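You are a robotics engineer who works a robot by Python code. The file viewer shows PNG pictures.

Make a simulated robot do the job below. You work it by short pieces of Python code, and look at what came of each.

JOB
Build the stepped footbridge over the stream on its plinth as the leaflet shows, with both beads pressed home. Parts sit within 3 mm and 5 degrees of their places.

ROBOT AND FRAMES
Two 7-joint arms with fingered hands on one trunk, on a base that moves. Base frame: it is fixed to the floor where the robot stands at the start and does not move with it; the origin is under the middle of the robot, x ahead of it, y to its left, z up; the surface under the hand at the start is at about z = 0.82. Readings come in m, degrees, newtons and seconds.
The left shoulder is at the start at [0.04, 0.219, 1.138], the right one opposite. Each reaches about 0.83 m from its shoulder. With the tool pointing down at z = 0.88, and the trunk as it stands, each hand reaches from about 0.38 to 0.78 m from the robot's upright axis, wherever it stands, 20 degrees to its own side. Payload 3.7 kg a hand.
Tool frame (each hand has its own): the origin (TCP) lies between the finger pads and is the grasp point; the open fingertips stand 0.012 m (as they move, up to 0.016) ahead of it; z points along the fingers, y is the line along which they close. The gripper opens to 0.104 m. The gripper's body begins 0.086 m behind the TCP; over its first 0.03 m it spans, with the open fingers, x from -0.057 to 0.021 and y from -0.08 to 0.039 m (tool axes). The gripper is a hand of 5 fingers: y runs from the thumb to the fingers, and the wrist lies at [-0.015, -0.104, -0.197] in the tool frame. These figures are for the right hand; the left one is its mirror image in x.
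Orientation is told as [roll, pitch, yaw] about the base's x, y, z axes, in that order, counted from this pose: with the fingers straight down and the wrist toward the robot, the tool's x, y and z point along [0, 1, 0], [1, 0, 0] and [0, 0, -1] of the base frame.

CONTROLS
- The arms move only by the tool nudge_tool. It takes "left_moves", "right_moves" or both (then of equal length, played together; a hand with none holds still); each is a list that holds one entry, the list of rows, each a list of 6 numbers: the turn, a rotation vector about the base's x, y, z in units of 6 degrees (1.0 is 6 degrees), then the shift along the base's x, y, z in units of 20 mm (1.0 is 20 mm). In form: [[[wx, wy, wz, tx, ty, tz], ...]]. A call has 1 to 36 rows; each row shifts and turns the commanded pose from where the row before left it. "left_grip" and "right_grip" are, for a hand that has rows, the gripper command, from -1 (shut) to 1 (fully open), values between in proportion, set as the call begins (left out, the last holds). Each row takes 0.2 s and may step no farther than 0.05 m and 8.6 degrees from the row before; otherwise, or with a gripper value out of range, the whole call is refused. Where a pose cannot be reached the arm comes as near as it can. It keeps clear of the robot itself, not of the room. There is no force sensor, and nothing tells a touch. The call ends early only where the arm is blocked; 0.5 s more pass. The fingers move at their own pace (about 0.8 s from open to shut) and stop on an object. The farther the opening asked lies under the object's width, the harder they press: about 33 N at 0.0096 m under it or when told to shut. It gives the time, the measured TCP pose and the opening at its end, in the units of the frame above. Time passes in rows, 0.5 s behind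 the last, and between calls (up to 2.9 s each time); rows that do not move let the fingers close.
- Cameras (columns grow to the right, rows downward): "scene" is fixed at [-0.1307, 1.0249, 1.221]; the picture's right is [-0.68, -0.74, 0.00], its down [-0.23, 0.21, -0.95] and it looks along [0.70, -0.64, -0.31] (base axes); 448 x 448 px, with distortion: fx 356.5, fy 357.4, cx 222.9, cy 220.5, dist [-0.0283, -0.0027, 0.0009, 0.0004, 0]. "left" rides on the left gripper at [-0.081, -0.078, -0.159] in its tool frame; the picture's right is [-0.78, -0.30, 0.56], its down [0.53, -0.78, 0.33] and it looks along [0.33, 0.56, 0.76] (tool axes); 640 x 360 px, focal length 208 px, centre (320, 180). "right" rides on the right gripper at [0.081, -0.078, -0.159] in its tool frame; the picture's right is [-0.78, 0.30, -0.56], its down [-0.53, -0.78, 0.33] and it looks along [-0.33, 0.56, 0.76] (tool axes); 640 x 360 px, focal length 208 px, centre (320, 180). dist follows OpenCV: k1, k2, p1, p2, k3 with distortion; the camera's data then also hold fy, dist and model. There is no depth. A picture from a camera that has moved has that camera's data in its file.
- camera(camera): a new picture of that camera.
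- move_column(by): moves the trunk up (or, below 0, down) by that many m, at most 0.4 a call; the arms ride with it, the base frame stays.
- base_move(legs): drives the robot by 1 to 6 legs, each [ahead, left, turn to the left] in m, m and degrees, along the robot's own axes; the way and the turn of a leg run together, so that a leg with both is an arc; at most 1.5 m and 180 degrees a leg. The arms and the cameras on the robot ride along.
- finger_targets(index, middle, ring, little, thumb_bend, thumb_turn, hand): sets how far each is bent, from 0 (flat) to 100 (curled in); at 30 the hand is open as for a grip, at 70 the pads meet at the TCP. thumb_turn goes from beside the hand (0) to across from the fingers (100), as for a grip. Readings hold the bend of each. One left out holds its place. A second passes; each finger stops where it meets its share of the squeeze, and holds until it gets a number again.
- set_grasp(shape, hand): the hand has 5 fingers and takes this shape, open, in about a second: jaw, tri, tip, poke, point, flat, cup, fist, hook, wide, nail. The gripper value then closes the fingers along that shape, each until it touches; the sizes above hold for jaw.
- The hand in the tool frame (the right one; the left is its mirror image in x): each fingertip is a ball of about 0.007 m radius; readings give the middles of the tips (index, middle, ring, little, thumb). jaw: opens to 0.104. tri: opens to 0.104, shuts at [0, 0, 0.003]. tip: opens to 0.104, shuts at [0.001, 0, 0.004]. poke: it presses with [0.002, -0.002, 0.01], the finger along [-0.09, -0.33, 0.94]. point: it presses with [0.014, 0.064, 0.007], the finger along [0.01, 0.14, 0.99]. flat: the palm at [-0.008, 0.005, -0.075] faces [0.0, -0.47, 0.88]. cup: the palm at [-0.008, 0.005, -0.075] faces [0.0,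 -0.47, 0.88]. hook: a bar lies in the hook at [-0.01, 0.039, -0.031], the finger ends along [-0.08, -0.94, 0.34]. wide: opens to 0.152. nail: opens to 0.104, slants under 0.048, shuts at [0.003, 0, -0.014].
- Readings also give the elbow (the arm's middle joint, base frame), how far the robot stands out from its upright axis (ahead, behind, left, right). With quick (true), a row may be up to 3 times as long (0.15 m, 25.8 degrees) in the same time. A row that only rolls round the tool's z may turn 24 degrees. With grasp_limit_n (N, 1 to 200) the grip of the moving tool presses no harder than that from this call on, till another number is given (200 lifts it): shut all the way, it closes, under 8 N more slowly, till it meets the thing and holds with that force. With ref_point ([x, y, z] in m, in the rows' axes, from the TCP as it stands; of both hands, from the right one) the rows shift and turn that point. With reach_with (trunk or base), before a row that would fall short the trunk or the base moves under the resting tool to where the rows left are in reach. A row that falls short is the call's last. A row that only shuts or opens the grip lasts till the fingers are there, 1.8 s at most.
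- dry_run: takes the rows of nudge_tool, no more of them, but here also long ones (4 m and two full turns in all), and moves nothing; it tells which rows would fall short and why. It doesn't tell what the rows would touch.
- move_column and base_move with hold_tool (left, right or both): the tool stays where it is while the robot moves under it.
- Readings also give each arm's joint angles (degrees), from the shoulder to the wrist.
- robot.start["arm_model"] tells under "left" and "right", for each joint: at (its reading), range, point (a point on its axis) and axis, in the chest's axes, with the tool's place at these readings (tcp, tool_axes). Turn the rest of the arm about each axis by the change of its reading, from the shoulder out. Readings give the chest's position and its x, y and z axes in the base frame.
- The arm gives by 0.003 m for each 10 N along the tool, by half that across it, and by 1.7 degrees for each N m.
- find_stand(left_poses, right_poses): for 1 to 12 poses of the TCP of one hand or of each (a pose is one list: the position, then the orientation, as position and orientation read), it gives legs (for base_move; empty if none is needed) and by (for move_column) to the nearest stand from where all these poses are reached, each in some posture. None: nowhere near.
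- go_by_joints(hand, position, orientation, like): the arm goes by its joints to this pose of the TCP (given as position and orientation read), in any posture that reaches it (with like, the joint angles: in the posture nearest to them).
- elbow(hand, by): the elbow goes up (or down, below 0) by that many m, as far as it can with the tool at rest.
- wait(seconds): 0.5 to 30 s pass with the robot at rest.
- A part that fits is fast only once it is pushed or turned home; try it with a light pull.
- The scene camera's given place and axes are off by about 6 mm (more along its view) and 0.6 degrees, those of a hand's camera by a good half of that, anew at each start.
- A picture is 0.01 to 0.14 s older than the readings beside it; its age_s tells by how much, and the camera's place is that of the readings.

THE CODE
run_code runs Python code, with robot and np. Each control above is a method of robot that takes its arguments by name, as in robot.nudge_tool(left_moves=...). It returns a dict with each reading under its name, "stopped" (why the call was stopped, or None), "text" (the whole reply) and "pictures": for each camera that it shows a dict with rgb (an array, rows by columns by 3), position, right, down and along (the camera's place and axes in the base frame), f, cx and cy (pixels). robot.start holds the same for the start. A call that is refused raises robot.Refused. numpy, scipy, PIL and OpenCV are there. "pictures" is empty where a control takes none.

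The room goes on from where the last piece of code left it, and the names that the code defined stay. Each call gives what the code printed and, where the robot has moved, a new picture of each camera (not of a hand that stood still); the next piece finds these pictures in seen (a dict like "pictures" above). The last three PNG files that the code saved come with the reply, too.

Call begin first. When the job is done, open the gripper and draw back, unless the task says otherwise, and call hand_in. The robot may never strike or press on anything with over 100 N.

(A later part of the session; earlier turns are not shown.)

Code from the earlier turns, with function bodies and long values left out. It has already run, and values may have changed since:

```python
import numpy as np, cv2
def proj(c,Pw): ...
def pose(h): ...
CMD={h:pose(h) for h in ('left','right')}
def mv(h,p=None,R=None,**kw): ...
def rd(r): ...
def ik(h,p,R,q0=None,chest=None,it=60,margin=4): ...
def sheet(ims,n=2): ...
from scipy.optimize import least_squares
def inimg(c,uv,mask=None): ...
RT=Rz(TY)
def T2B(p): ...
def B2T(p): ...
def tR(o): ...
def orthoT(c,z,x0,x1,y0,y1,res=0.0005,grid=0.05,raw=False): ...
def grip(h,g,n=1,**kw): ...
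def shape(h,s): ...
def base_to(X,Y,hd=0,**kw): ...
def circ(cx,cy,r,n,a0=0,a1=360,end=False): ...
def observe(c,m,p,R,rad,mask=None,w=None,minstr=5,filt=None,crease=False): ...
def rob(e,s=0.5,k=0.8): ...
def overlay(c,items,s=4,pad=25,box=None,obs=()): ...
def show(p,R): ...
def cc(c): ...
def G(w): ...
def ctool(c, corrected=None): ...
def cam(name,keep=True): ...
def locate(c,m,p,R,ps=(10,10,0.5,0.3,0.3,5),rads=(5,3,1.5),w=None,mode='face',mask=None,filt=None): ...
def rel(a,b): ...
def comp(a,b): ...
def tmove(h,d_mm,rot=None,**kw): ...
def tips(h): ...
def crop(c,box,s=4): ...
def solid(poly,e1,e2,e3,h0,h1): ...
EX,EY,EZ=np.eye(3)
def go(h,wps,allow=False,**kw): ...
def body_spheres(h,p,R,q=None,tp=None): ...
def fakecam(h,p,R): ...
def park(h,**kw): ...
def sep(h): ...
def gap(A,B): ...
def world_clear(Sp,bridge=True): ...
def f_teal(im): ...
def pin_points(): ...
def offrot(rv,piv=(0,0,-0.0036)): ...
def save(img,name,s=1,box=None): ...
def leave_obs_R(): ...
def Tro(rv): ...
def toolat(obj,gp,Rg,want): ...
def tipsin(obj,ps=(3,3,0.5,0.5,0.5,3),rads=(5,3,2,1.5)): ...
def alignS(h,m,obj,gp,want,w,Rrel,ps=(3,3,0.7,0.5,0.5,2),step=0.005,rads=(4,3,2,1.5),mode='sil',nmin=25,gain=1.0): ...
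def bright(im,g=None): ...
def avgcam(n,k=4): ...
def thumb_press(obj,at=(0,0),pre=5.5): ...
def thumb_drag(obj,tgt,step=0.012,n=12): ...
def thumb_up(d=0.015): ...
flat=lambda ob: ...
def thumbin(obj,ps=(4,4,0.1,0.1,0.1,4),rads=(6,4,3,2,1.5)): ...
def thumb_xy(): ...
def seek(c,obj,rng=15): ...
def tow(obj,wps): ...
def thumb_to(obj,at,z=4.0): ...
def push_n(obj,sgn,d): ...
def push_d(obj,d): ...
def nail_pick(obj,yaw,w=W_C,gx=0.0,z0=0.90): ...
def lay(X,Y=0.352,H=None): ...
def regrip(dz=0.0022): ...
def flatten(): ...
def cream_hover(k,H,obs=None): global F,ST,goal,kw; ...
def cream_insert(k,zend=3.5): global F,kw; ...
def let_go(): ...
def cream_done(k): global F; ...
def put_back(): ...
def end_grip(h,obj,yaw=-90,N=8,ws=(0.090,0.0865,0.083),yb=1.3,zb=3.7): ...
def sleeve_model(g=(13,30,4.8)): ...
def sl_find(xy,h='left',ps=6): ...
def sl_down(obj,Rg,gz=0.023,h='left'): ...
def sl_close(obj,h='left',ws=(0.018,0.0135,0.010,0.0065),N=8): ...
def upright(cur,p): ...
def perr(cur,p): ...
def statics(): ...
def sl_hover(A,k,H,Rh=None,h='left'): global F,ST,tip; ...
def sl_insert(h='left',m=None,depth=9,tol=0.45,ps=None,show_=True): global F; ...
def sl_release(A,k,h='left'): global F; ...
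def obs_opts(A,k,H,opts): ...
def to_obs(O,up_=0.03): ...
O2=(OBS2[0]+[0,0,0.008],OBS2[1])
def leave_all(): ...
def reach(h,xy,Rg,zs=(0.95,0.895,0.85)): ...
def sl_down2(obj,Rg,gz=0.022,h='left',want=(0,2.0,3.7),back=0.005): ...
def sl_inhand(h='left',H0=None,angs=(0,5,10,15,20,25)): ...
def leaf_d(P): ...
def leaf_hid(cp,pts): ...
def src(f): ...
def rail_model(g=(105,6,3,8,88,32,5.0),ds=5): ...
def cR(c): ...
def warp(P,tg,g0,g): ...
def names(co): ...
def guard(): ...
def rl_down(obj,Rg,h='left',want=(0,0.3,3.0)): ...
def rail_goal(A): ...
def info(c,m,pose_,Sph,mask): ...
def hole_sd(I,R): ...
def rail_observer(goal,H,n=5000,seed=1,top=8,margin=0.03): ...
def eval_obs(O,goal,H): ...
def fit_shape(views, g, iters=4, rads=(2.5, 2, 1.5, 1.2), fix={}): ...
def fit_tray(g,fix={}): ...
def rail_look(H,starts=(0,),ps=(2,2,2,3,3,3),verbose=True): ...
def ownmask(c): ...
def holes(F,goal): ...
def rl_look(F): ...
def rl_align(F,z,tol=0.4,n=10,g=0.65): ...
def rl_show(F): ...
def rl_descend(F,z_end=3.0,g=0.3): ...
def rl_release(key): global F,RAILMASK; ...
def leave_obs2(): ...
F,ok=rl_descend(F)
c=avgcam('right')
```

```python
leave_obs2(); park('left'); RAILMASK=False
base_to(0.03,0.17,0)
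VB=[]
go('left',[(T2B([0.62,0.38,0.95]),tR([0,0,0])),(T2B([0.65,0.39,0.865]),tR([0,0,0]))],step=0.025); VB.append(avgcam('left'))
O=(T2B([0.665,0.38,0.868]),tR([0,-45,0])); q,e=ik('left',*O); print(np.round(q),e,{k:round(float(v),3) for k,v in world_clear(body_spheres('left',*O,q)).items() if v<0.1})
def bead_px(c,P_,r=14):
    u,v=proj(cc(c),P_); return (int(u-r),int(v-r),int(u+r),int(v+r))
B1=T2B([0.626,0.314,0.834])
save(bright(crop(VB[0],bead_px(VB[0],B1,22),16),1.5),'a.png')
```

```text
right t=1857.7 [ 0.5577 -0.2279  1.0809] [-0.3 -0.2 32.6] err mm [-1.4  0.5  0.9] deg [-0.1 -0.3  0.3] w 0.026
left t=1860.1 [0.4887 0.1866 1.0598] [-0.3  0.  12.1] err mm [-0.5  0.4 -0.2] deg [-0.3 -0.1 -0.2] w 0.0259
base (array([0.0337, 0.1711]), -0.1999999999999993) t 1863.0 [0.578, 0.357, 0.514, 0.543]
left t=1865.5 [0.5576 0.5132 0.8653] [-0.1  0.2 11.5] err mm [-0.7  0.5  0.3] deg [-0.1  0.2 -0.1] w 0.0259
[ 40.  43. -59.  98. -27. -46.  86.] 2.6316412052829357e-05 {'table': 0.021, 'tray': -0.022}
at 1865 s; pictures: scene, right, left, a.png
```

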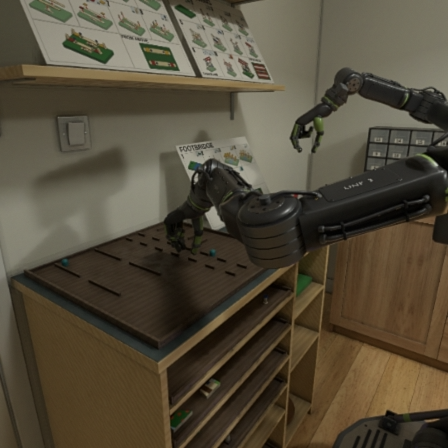

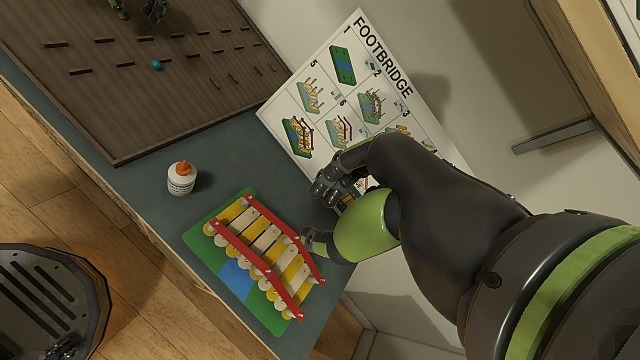

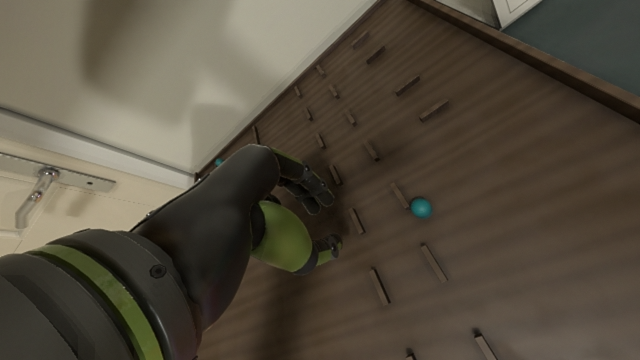

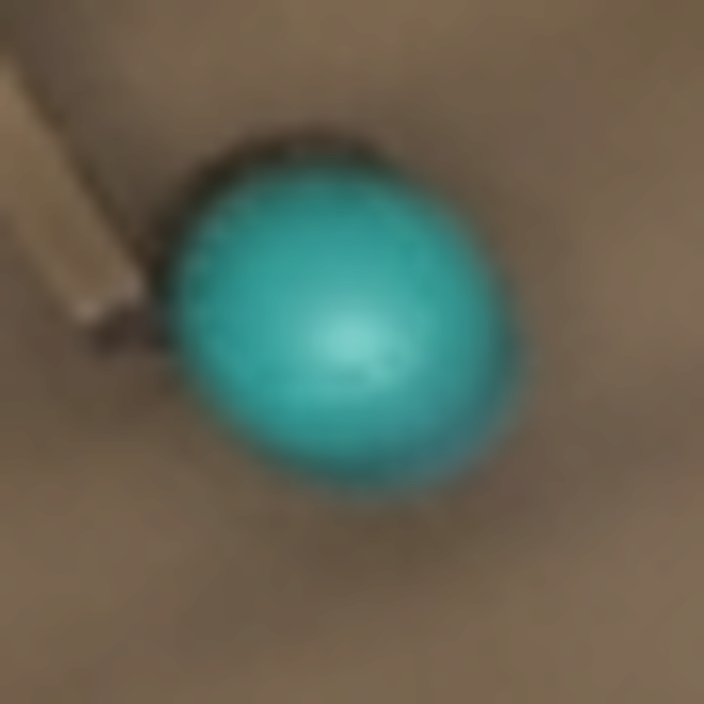

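```python
go('left',[(T2B([0.66,0.385,0.89]),tR([0,-20,0])),(T2B([0.665,0.38,0.882]),tR([0,-48,0]))],step=0.02,ang=5); VB.append(avgcam('left'))
print(B2T(VB[1]['position']))
save(bright(crop(VB[1],bead_px(VB[1],B1,22),16),1.5),'a.png')
go('left',[(T2B([0.66,0.385,0.90]),tR([0,-10,0]))],step=0.02,ang=5)
```

```text
left t=1867.8 [0.5749 0.5076 0.8819] [ -0.  -48.1  11.4] err mm [-0.1  1.6 -0.1] deg [ 0.  -0.1 -0.2] w 0.0259
[0.4948 0.3009 0.9307]
left t=1869.8 [0.5699 0.5094 0.9017] [-0.  -9.9 11.5] err mm [ 0.8 -0.4  1.7] deg [-0.   0.1 -0.1] w 0.0259
at 1870 s; pictures: scene, left, a.png
```

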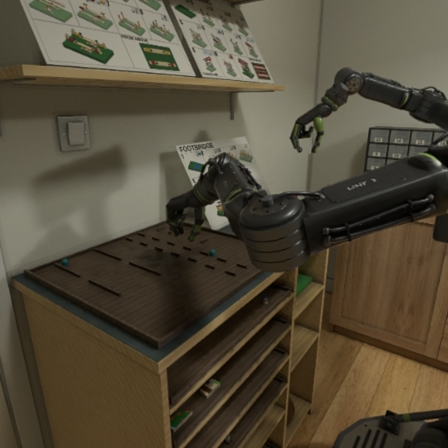

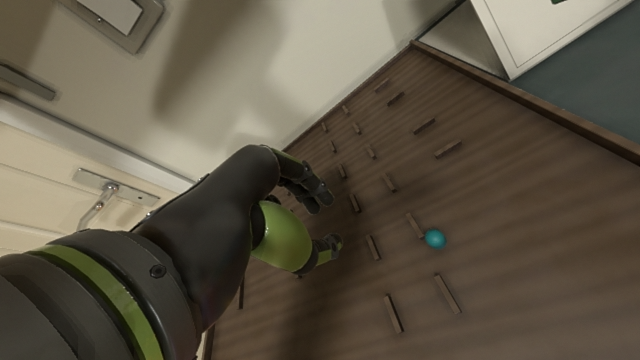

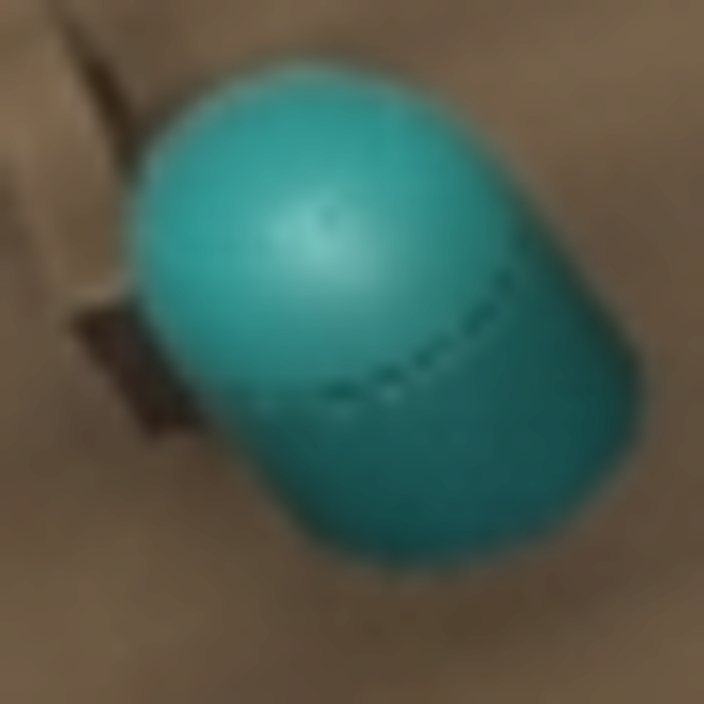

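```python
from scipy.spatial import ConvexHull
class Bead:
    def __init__(s,g,n=40):
        s.g=g; D,hc,hd=g; r=D/2; a=np.radians(np.linspace(0,88,10)); prof=[(r,0)]+[(r*np.cos(t),hc+hd*np.sin(t)) for t in a]
        az=np.radians(np.arange(0,360,6)); s.pts=np.array([(rr*np.cos(t),rr*np.sin(t),z) for rr,z in prof for t in az])*1e-3; s.n=n; s.mode='sil'; s.w=W_T
        s.solids=[solid(circ(0,0,r-0.4,12),EX,EY,EZ,0.2,hc+0.3*hd),solid(circ(0,0,r*0.6,12),EX,EY,EZ,hc,hc+0.75*hd)]; s.lines=[]
    def elements(s,eye,crease='sil'):
        v=np.array([0,0,0.008])-eye; v/=np.linalg.norm(v); e1=np.cross(v,[0.3,0.1,0.95]); e1/=np.linalg.norm(e1); e2=np.cross(v,e1); d=s.pts-eye
        q=np.c_[d@e1,d@e2]/(d@v)[:,None]; hv=ConvexHull(q).vertices; hv=np.r_[hv,hv[0]]; Q=q[hv]; X=s.pts[hv]; L=np.r_[0,np.cumsum(np.linalg.norm(np.diff(Q,axis=0),axis=1))]
        t=(np.arange(s.n)+0.5)/s.n*L[-1]; f3=lambda A,t:np.stack([np.interp(t%L[-1],L,A[:,i]) for i in range(A.shape[1])],1)
        P=f3(X,t); dq=f3(Q,t+L[-1]/200)-f3(Q,t-L[-1]/200); dq/=np.linalg.norm(dq,axis=1)[:,None]
        T=dq[:,:1]*e1+dq[:,1:]*e2; N=dq[:,1:]*e1-dq[:,:1]*e2
        return P,T,N,np.zeros(len(P),int)
W_T=[0.7,-0.4,-0.4]
BD=Bead((15,10.5,7))
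def bwarp(P,g0,g):
    P=P*1000; z=np.interp(P[:,2],[0,g0[1],g0[1]+g0[2]],[0,g[1],g[1]+g[2]]); return np.c_[P[:,:2]*g[0]/g0[0],z]*1e-3
def teal_locate(c,p,R,ps=(6,6,0.1,0.1,0.1,0.01),m=None,rads=(8,5,3,2)):
    m=m or BD; c2=dict(c); c2['mask']=ownmask(c); ft=f_teal(c['rgb'].astype(np.float32)); c2['rgb']=np.repeat(ft[...,None],3,2).astype(np.uint8); c2.pop('f32',None)
    return locate(c2,m,p,R,ps=ps,rads=rads,w=[-1,0,0],mode='sil')
PB=[]
for c in VB:
    p1,R1,o=teal_locate(c,T2B([0.626,0.314,0.8255]),RT.copy()); PB.append((p1,R1)); print(show(p1,R1),o['n'],o['e'])
gb=np.array(BD.g,float)
for rad in (2.5,2,1.5,1.5):
    BD=Bead(tuple(gb)); gb0=gb.copy(); CB=[cc(c) for c in VB]; OB=[observe(c0,BD,*p_,rad,ownmask(c),W_T,minstr=3,crease='sil') for c0,c,p_ in zip(CB,VB,PB)]
    def resb(x):
        return np.concatenate([rob(((proj(c0,bwarp(o['P'],gb0,x[:3])@p_[1].T+p_[0]+np.r_[x[3+2*i:5+2*i],0]*1e-3)-o['uv'])*o['nn']).sum(1)) for i,(c0,o,p_) in enumerate(zip(CB,OB,PB))]+[(x[:3]-gb0)/2,x[3:]/3])
    sb=least_squares(resb,np.r_[gb0,np.zeros(4)]); gb=sb.x[:3]; PB=[(p_[0]+np.r_[sb.x[3+2*i:5+2*i],0]*1e-3,p_[1]) for i,p_ in enumerate(PB)]
    print(np.round(gb,2),np.median(np.abs(sb.fun))*0.5,[len(o['P']) for o in OB],[show(*p_)[0] for p_ in PB])
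BD=Bead(tuple(gb))
save(sheet([bright(overlay(c0,[(BD,*p_)],14,pad=8,obs=[o]),1.5) for c0,p_,o in zip(CB,PB,OB)]),'a.png')
```

```text
(array([629.5, 313.6, 825.5]), array([ 0., -0.,  0.])) 40 0.2882388601577974
(array([630.2, 313.4, 825.5]), array([ 0., -0., -0.])) 35 0.2095798050019098
[14.96 10.26  6.57] 0.0917893316950627 [40, 40] [array([629.2, 313.5, 825.5]), array([631.6, 313.4, 825.5])]
[14.99 10.27  6.58] 0.09603210703182632 [40, 40] [array([629.2, 313.5, 825.5]), array([631.6, 313.4, 825.5])]
[14.99 10.26  6.59] 0.09785395751826223 [40, 40] [array([629.2, 313.5, 825.5]), array([631.6, 313.4, 825.5])]
[15.   10.26  6.59] 0.09743505967076549 [40, 40] [array([629.2, 313.5, 825.5]), array([631.6, 313.4, 825.5])]
at 1870 s; pictures: a.png
```

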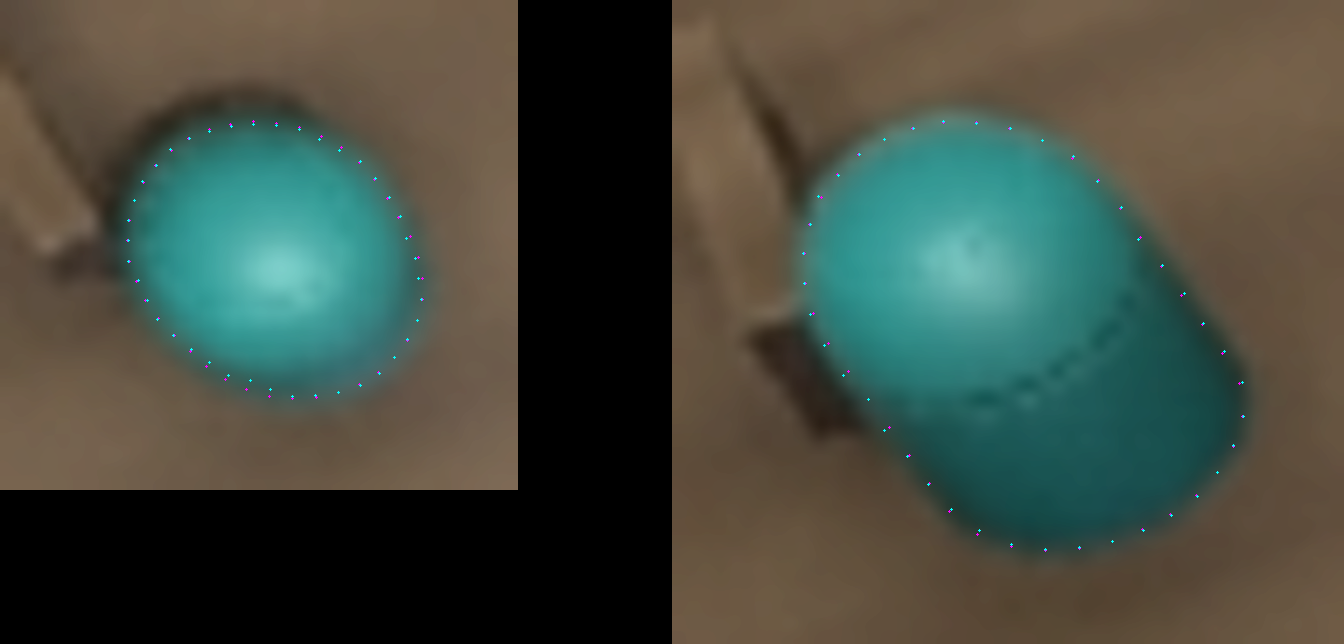

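```python
BD=Bead((15,10.3,6.6))
im=orthoT(VB[0],0.834,0.57,0.69,0.26,0.37,res=0.00015,grid=0.01)
def toim(X,Y): return int((0.37-Y)/0.00015),int((0.69-X)/0.00015)
bx,by=0.6292,0.3135
for yaw,col in ((-28,(255,255,0)),):
    Rr=RT.T@tR([0,0,yaw])
    for t in ([-8.5,19,0],[8.5,19,0],[0,-19,0],[-8.5,11.7,0],[8.5,11.7,0],[0,-13,0]):
        d=Rr@np.array(t)*1e-3; cv2.circle(im,toim(bx+d[0],by+d[1]),int(0.007/0.00015),col,1)
save(bright(im,1.4),'a.png')
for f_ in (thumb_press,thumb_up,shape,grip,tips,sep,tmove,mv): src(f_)
```

```text
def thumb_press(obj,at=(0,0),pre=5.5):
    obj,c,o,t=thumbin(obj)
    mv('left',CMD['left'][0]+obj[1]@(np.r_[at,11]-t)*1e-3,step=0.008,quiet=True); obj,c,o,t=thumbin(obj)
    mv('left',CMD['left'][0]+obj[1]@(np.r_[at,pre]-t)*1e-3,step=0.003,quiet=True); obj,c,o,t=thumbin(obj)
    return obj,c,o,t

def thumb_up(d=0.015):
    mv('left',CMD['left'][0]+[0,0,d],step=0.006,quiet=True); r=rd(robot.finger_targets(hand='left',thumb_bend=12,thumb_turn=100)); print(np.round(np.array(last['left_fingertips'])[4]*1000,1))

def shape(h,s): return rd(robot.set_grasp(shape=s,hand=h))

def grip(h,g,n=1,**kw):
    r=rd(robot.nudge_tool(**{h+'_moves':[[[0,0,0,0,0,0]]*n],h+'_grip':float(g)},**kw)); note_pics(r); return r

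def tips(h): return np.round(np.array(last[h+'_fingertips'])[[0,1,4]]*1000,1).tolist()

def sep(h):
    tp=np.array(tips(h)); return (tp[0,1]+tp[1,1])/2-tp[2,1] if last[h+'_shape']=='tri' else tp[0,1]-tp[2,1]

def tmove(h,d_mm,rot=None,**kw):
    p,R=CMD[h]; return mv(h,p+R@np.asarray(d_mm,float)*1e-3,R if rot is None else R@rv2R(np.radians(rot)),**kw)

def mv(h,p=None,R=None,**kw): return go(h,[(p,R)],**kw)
at 1870 s; pictures: a.png
```

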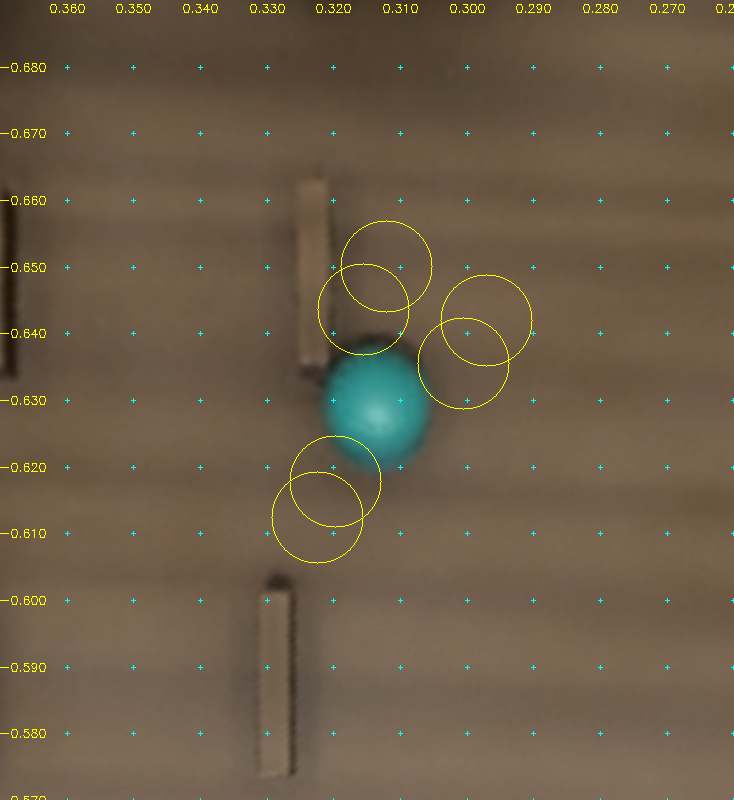

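```python
Rg=tR([0,0,-48]); xy=[0.6292,0.3135]; reach('left',xy,Rg,zs=(0.89,0.838))
grip('left',G(0.024),n=2,grasp_limit_n=200)
wp=[(T2B([0.64,0.34,0.90]),tR([0,0,-25])),(T2B([*xy,0.875]),Rg)]
r=go('left',wp+[(T2B([*xy,0.838]),Rg)],step=0.02,dry=True); assert 'every row' in r['text']
go('left',wp,step=0.02)
def bd_see(obj,h='left',ps=(4,4,0.1,0.1,0.1,0.01)):
    c=cam(h); p,R,o=teal_locate(c,*obj,ps=ps,rads=(6,4,3)); p,R,o=locate(c,BD,p,R,ps=(1,1,0.1,0.1,0.1,0.01),w=W_T,mode='sil',rads=(2,1.5)); return (p,R),c,o
obj,c,o=bd_see((T2B([*xy,0.8255]),RT.copy())); print(show(*obj),o['n'],o['e'],tips('left'))
save(bright(overlay(cc(c),[(BD,*obj)],8,obs=[o],pad=40),1.5),'a.png')
```

```text
[ 71.  37. -69.  78.  81. -59. -12.] 0.0003 {'table': 0.057, 'tray': 0.014, 'leaflet': 0.116, 'shelf': 0.143}
[ 67.  36. -72.  75.  80. -53. -14.] 0.0 {'table': 0.005, 'tray': -0.038, 'leaflet': 0.106}
10 every row is in reach
left fingertips at the last pose, as now bent (base frame): [[0.564, 0.416, 0.835], [0.574, 0.431, 0.835], [0.563, 0.459, 0.894], [0.568, 0.469, 0.901], [0.537, 0.447, 0.836]]
left t=1872.6 [0.5541 0.4341 0.8753] [  0.2  -0.4 -36.5] err mm [0.8 0.5 0.3] deg [-0.1 -0.4 -0.1] w 0.0246
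(array([627.5, 313.7, 825.5]), array([-0., -0., -0.])) 40 0.16051494158140434 [[-9.3, 18.7, 3.8], [8.8, 18.9, 4.2], [0.3, -20.1, 2.2]]
at 1873 s; pictures: scene, left, a.png
```

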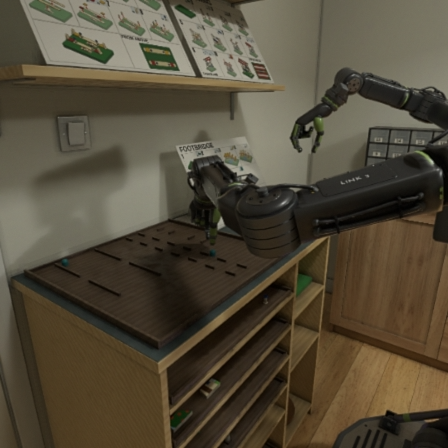

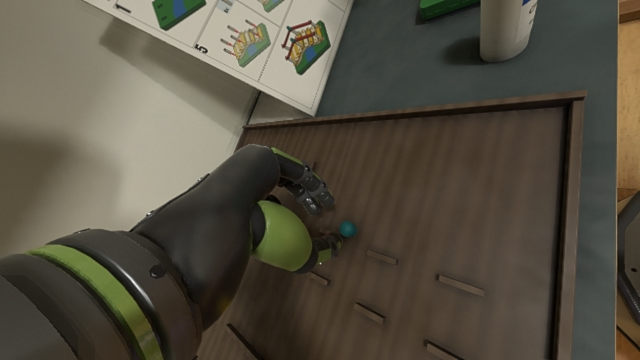

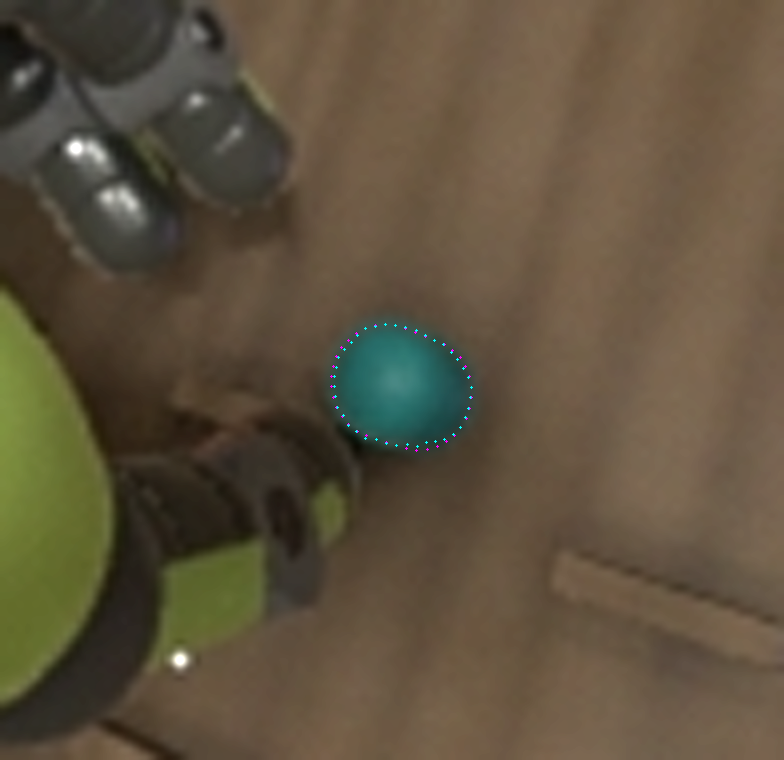

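```python
def bd_down(obj,Rg,want=(0,1.0,13.2),h='left'):
    want=np.array(want,float)
    def tin(obj):
        obj,c,o=bd_see(obj); t=rel(ctool(c),obj)[0]*1000; print('  seen',np.round(t,1),o['n'],round(o['e'],2),show(*obj)[0],round(pose(h)[0][2],4)); assert o['n']>=14; return obj,c,o,t
    for dz in (18,8,2):
        obj,c,o,t=tin(obj); tmove(h,t-want-Rg.T@[0,0,-dz],step=0.005,quiet=True)
    for i in range(6):
        obj,c,o,t=tin(obj); e=t-want
        if np.abs(e*[0.8,0.8,1]).max()<0.55: break
        tmove(h,e*0.7,step=0.002,quiet=True)
    save(bright(overlay(cc(c),[(BD,*obj)],8,obs=[o],pad=40),1.6),'a.png'); return obj
obj=bd_down(obj,Rg); print(tips('left'))
```

```text
seen [-2.6 -1.5 50.2] 40 0.16 [627.5 313.7 825.5] 0.8753
  seen [ 0.8  1.4 31.6] 39 0.24 [627.1 313.9 825.4] 0.8567
  seen [-1.7 -0.2 20. ] 36 0.17 [627.6 314.4 825.4] 0.8463
  seen [ 0.6  3.9 18.3] 40 0.14 [628.5 312.3 825.4] 0.8417
  seen [-0.9  0.7 12.2] 38 0.2 [627.1 312.5 825.4] 0.8385
  seen [-0.2 -0.  12.5] 35 0.15 [627.5 314.  825.4] 0.8398
  seen [ 0.5  2.  13.6] 40 0.1 [626.6 313.5 825.3] 0.8379
  seen [ 1.   2.1 13.6] 40 0.12 [627.1 313.6 825.3] 0.8378
  seen [-0.2  1.5 13.3] 39 0.13 [629.7 313.4 825.3] 0.8385
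[[-9.3, 18.7, 3.8], [8.8, 18.9, 4.2], [0.3, -20.1, 2.2]]
at 1879 s; pictures: scene, left, a.png
```

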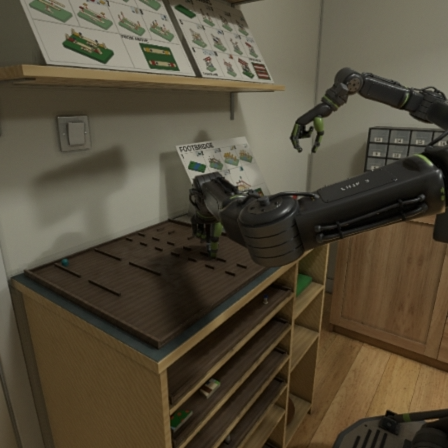

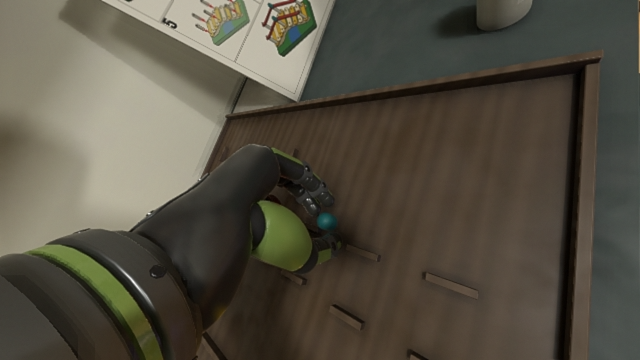

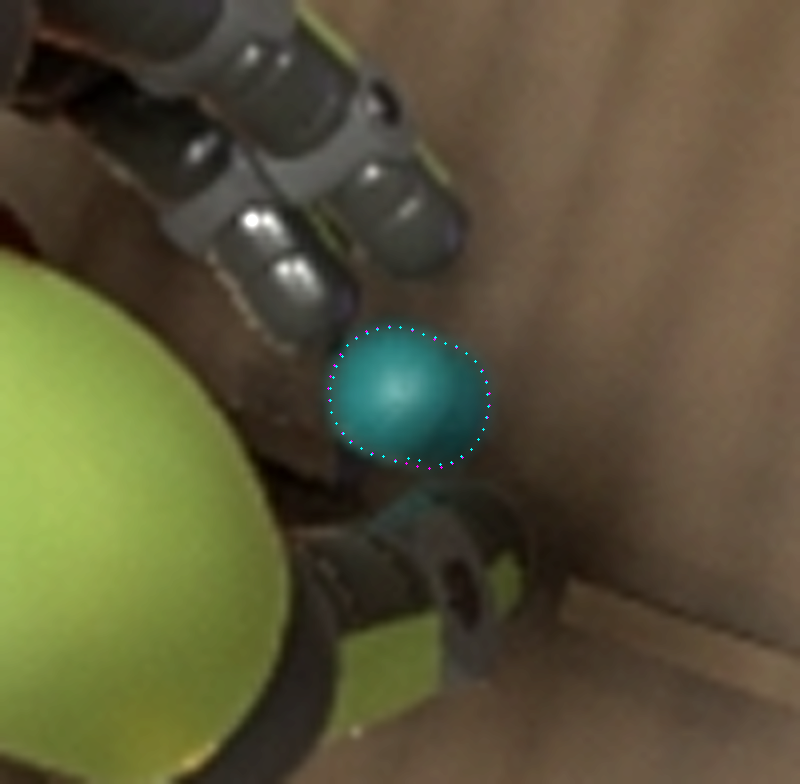

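```python
def bd_inhand(H,h='left'):
    c=cam(h); p,R=comp(ctool(c),H); p,R,o=teal_locate(c,p,R,ps=(2,2,1,0.5,0.5,0.01),rads=(5,3)); p,R,o=locate(c,BD,p,R,ps=(1,1,0.5,4,4,0.01),w=W_T,mode='sil',rads=(2,1.5))
    H=rel(ctool(c),(p,R)); print('H',np.round(H[0]*1000,1),np.round(H[1][:,2],3),o['n'],round(o['e'],2),round(sep(h),1),tips(h)); return H,bright(overlay(cc(c),[(BD,p,R)],8,obs=[o],pad=30),1.6)
c=cam('left'); HL=rel(ctool(c),obj)
for w_ in (0.018,0.0145,0.011,0.0075):
    grip('left',G(w_),n=2,grasp_limit_n=8); print(w_,round(sep('left'),1),tips('left'))
HL,a=bd_inhand(HL)
mv('left',CMD['left'][0]+[0,0,0.014],step=0.004,quiet=True)
HL,b=bd_inhand(HL); save(sheet([a,b]),'a.png')
```

```text
0.018 24.3 [[-7.3, 14.6, 3.0], [8.8, 12.4, 1.6], [-0.8, -10.8, 1.0]]
0.0145 29.4 [[-8.9, 13.6, 3.9], [8.7, 13.1, 4.8], [-0.5, -16.0, 3.4]]
0.011 23.6 [[-8.8, 12.0, 4.0], [8.6, 11.2, 2.6], [0.0, -12.0, 2.8]]
0.0075 21.2 [[-9.0, 11.0, 3.9], [8.9, 9.8, 3.6], [0.0, -10.8, 1.9]]
H [-0.6  3.3 13.8] [ 0.001 -0.025 -1.   ] 29 0.16 21.2 [[-9.0, 11.0, 3.9], [8.9, 9.8, 3.6], [0.0, -10.8, 1.9]]
H [-0.5  3.4 14.1] [ 0.023 -0.023 -0.999] 30 0.16 22.1 [[-9.0, 11.0, 3.9], [8.9, 9.8, 3.6], [0.1, -11.7, 2.6]]
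at 1884 s; pictures: scene, left, a.png
```

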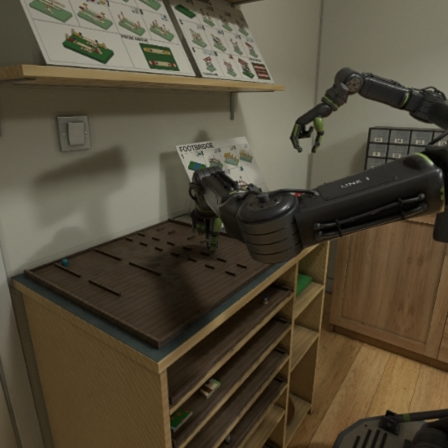

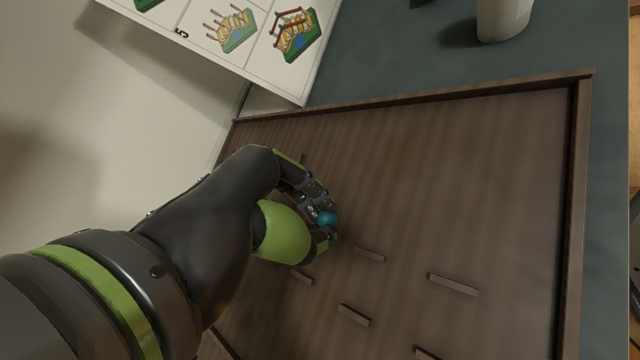

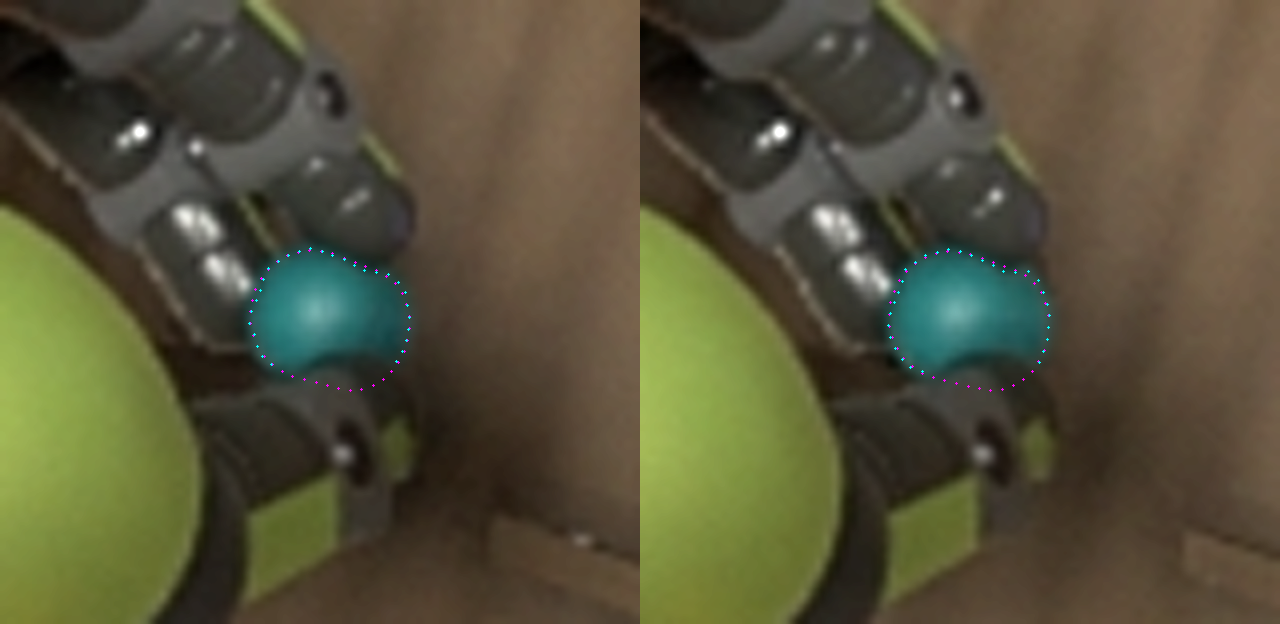

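```python
go('left',[(T2B([0.62,0.30,0.875]),tR([0,0,-40])),(T2B([0.60,0.27,0.875]),tR([0,0,0]))],step=0.015,ang=5)
HL,a=bd_inhand(HL)
rd(robot.wait(seconds=4))
HL,b=bd_inhand(HL)
mv('left',CMD['left'][0]+[0,0,0.01],step=0.005,quiet=True); mv('left',CMD['left'][0]-[0,0,0.01],step=0.005,quiet=True)
HL,d_=bd_inhand(HL); save(sheet([a,b,d_]),'a.png')
```

```text
left t=1886.6 [0.5335 0.3858 0.875 ] [ 0.2  0.  11.8] err mm [0.  0.7 0. ] deg [0.2 0.  0.2] w 0.0097
H [-1.   3.5 14.5] [ 0.03  -0.007 -1.   ] 11 0.15 22.2 [[-8.0, 11.1, 3.6], [7.8, 10.2, 3.1], [2.2, -11.5, 2.3]]
H [-0.2  3.2 14.9] [ 0.082 -0.011 -0.997] 14 0.3 22.0 [[-8.9, 10.7, 3.9], [8.7, 10.0, 3.1], [-0.1, -11.7, 3.1]]
H [-0.3  3.4 15.2] [ 0.103  0.003 -0.995] 13 0.3 22.0 [[-8.9, 10.7, 3.9], [8.7, 10.0, 3.1], [-0.1, -11.7, 3.1]]
at 1892 s; pictures: scene, left, a.png
```

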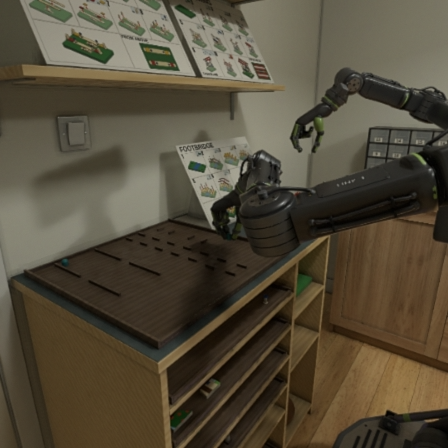

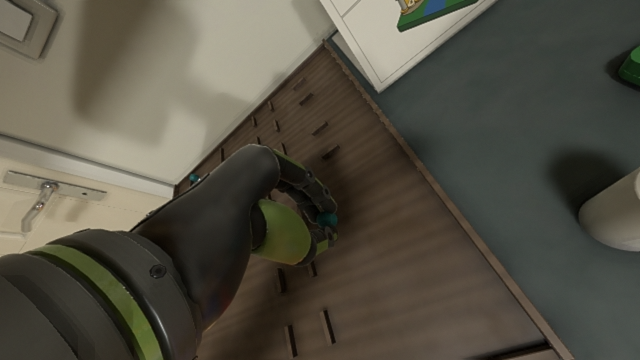

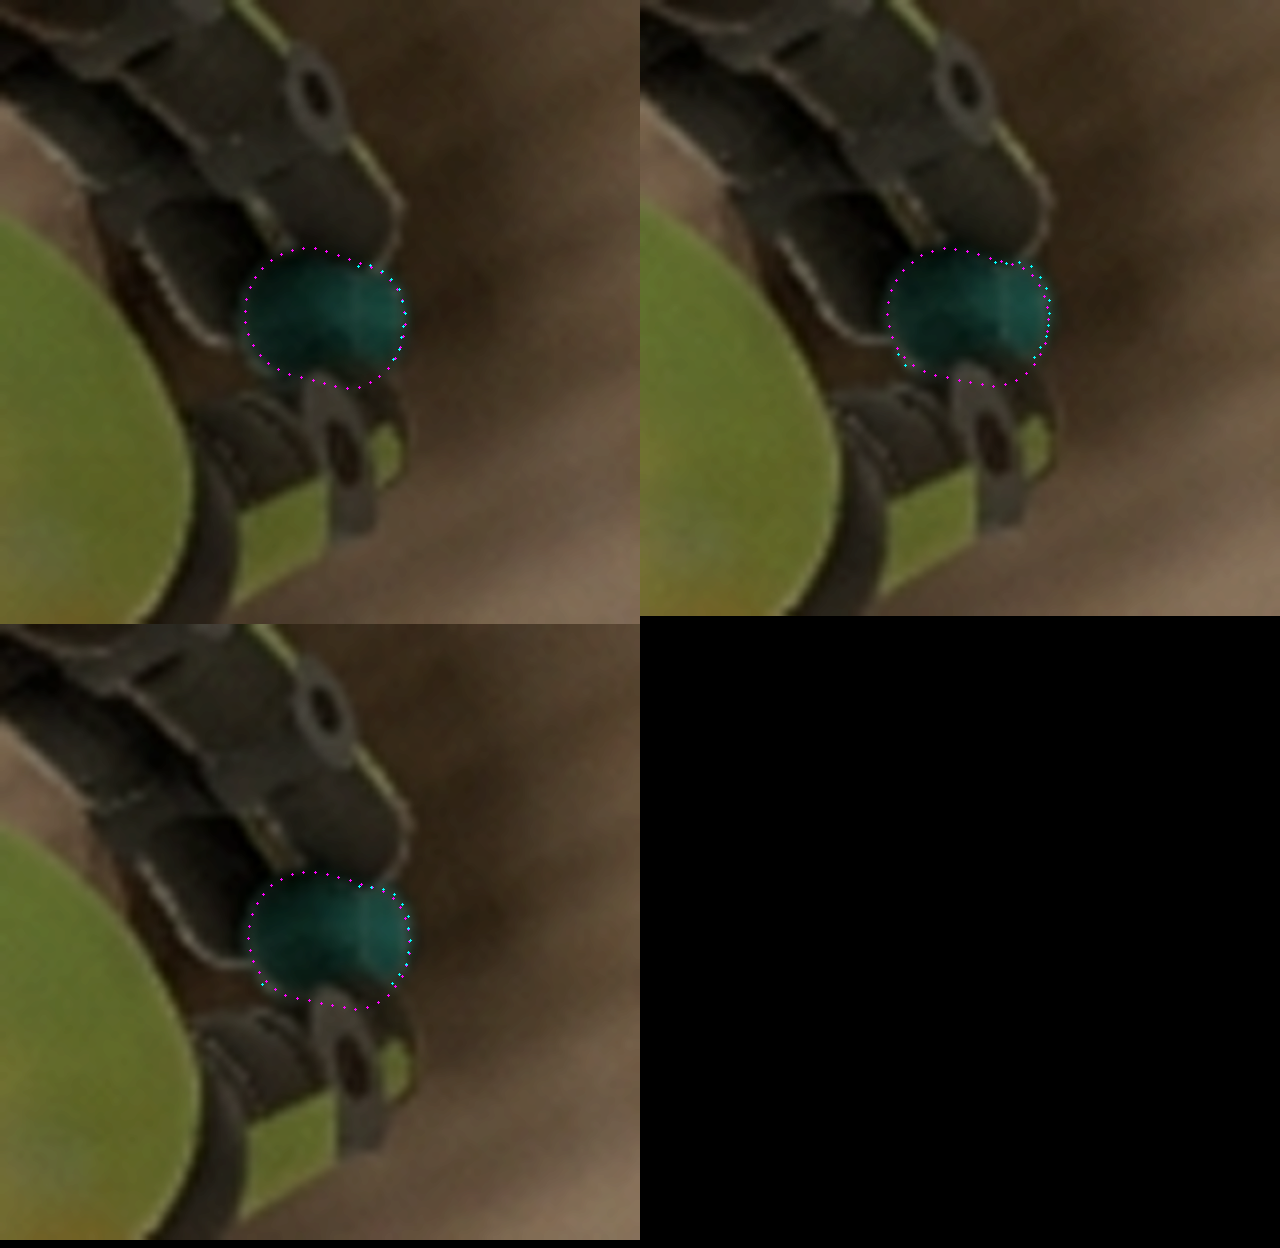

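```python
HB=(np.array([-0.0005,0.0033,0.0141]),HL[1]); HB=(HB[0],tR([0,0,0]).T@RT)
go('left',[(T2B([0.60,0.30,0.93]),tR([0,0,0])),(T2B([0.585,0.36,0.99]),tR([0,0,0]))],step=0.02)
base_to(0,-0.12,0)
HL,a=bd_inhand(HB); save(a,'a.png')
cr_=fakecam('right',*O2); SpR=body_spheres('right',*O2,ik('right',*O2)[0]); mkr=ownmask(cam('right',False)); cands=[]
for X in np.arange(0.50,0.62,0.02):
  for Y in np.arange(-0.20,-0.10,0.02):
    for Z in np.arange(1.0,1.12,0.02):
        P_=T2B([X,Y,Z]); d=P_-cr_['position']; 
        if d@cr_['along']<0.03: continue
        uv=proj(cr_,P_[None])
        if not(inimg(cr_,uv,mkr).all() and uv.min()>35): continue
        hp=(P_+[0,0,0.014],tR([0,0,0])); q,e=ik('left',*hp); Sp=body_spheres('left',*hp,q); g_=gap(Sp,SpR)
        if e<1e-3 and g_>0.03 and world_clear(Sp)['shelf']>0.03: cands.append((np.linalg.norm(d),X,Y,Z,np.degrees(np.arcsin(d[2]/np.linalg.norm(d))),g_,*uv[0]))
cands.sort(key=lambda a:-a[4]+a[0]*200)
for c_ in cands[:8]: print(np.round(c_,3))
```

```text
left t=1894.5 [0.5005 0.4714 0.9923] [-0.2 -0.1 11.7] err mm [-0.2  1.1  2.3] deg [-0.2 -0.1  0.1] w 0.0092
base (array([-0.0056, -0.1259]), -0.29999999999999893) t 1896.5 [0.605, 0.357, 0.497, 0.547]
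H [ 0.3  2.1 14.6] [ 0.007 -0.006 -1.   ] 10 0.11 22.0 [[-8.9, 10.7, 3.9], [8.7, 10.0, 3.1], [-0.1, -11.7, 3.1]]
[  0.108   0.56   -0.18    1.06   10.841   0.038 317.327  42.573]
[  0.151   0.6    -0.16    1.08   15.468   0.039 361.674  50.623]
[  0.079   0.54   -0.2     1.04    0.202   0.032 274.408  70.307]
[  0.135   0.58   -0.16    1.06    8.638   0.035 322.008  60.189]
[  0.166   0.6    -0.14    1.08   14.019   0.053 342.471  43.755]
[  0.097   0.54   -0.18    1.04    0.164   0.043 254.487  55.529]
[  0.152   0.58   -0.14    1.06    7.673   0.051 305.121  51.922]
[  0.116   0.54   -0.16    1.04    0.137   0.053 239.773  44.614]
at 1897 s; pictures: scene, right, left, a.png
```

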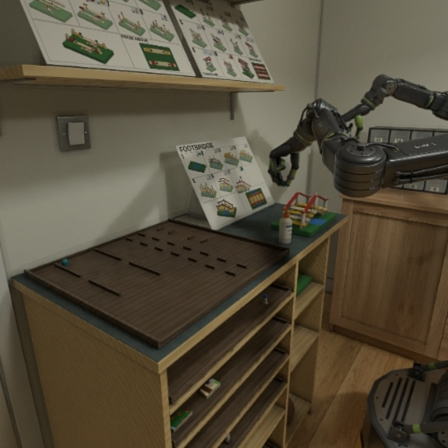

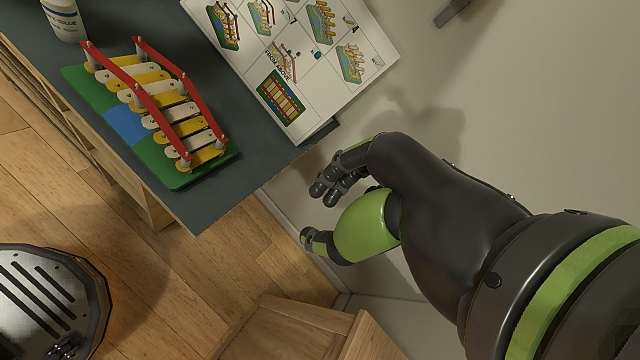

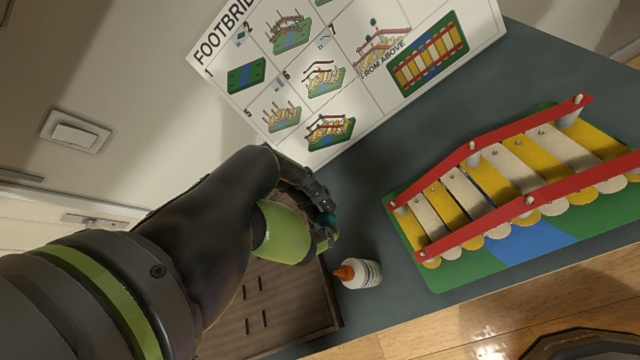

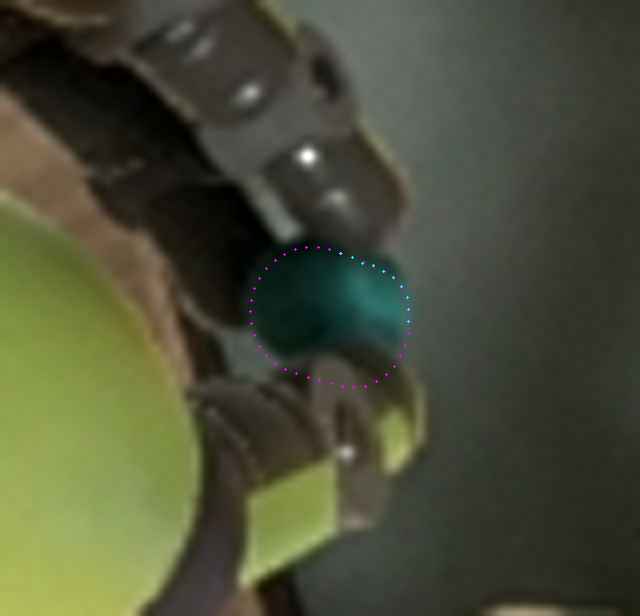

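```python
to_obs(O2)
Pi=T2B([0.565,-0.165,1.058])
go('left',[(T2B([0.57,-0.05,1.05]),tR([0,0,0])),(Pi+[0,0,0.014],tR([0,0,0]))],step=0.02)
cr=avgcam('right'); cl=avgcam('left')
cur=comp(ctool(cl),HB)
save(bright(crop(cr,bead_px(cr,cur[0]+[0,0,0.008],40),10),1.8),'a.png'); save(bright(crop(cl,bead_px(cl,cur[0]+[0,0,0.008],22),16),2),'b.png'); print(tips('left'))
```

```text
right t=1900.1 [ 0.6742 -0.037   0.9586] [  3.7 -37.9  67.6] err mm [-2.6  2.7  0.6] deg [-0.2 -0.2 -0.2] w 0.026
left t=1903.2 [ 0.5858 -0.0476  1.0718] [ 0.1 -0.1 11.8] err mm [-0.8  0.4 -0.2] deg [ 0.1 -0.1  0.2] w 0.0091
Traceback (most recent call last):
  File "code297", line 6, in <module>
    save(bright(crop(cr,bead_px(cr,cur[0]+[0,0,0.008],40),10),1.8),'a.png'); save(bright(crop(cl,bead_px(cl,cur[0]+[0,0,0.008],22),16),2),'b.png'); print(tips('left'))
                ~~~~^^^^^^^^^^^^^^^^^^^^^^^^^^^^^^^^^^^^^^^^^
  File "code32", line 4, in crop
    x0,y0,x1,y1=box; return cv2.resize(np.ascontiguousarray(c['rgb'][y0:y1,x0:x1]),None,fx=s,fy=s,interpolation=cv2.INTER_CUBIC)
                            ~~~~~~~~~~^^^^^^^^^^^^^^^^^^^^^^^^^^^^^^^^^^^^^^^^^^^^^^^^^^^^^^^^^^^^^^^^^^^^^^^^^^^^^^^^^^^^^^^^^^
cv2.error: OpenCV(4.12.0) /io/opencv/modules/imgproc/src/resize.cpp:4208: error: (-215:Assertion failed) !ssize.empty() in function 'resize'
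at 1903 s; pictures: scene, right, left
```

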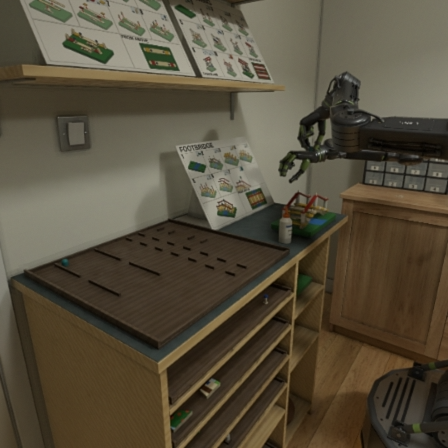

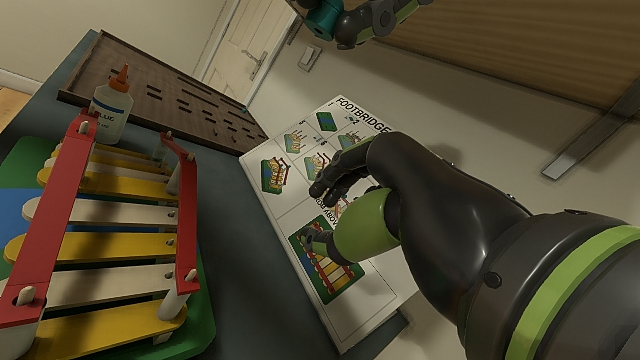

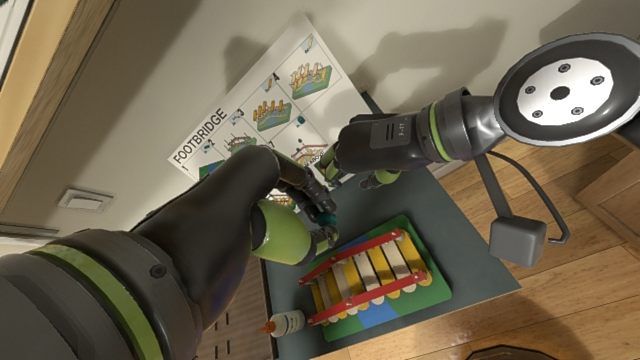

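```python
def bead_px(c,P_,r=14):
    u,v=proj(cc(c),P_); return (max(0,int(u-r)),max(0,int(v-r)),min(640,int(u+r)),min(360,int(v+r)))
IV=[(cl,cr)]
save(bright(crop(cr,bead_px(cr,cur[0]+[0,0,0.008],40),10),1.8),'a.png')
mv('left',CMD['left'][0]-[0,0,0.012],step=0.006,quiet=True)
cr=avgcam('right'); cl=avgcam('left'); IV.append((cl,cr)); cur=comp(ctool(cl),HB)
save(bright(crop(cr,bead_px(cr,cur[0]+[0,0,0.008],40),10),1.8),'b.png'); save(bright(crop(cl,bead_px(cl,cur[0]+[0,0,0.008],22),16),2),'c.png'); print(tips('left'))
```

```text
[[-8.9, 10.7, 3.9], [8.7, 10.0, 3.1], [-0.7, -11.1, 2.7]]
at 1904 s; pictures: scene, left, a.png, b.png, c.png
```

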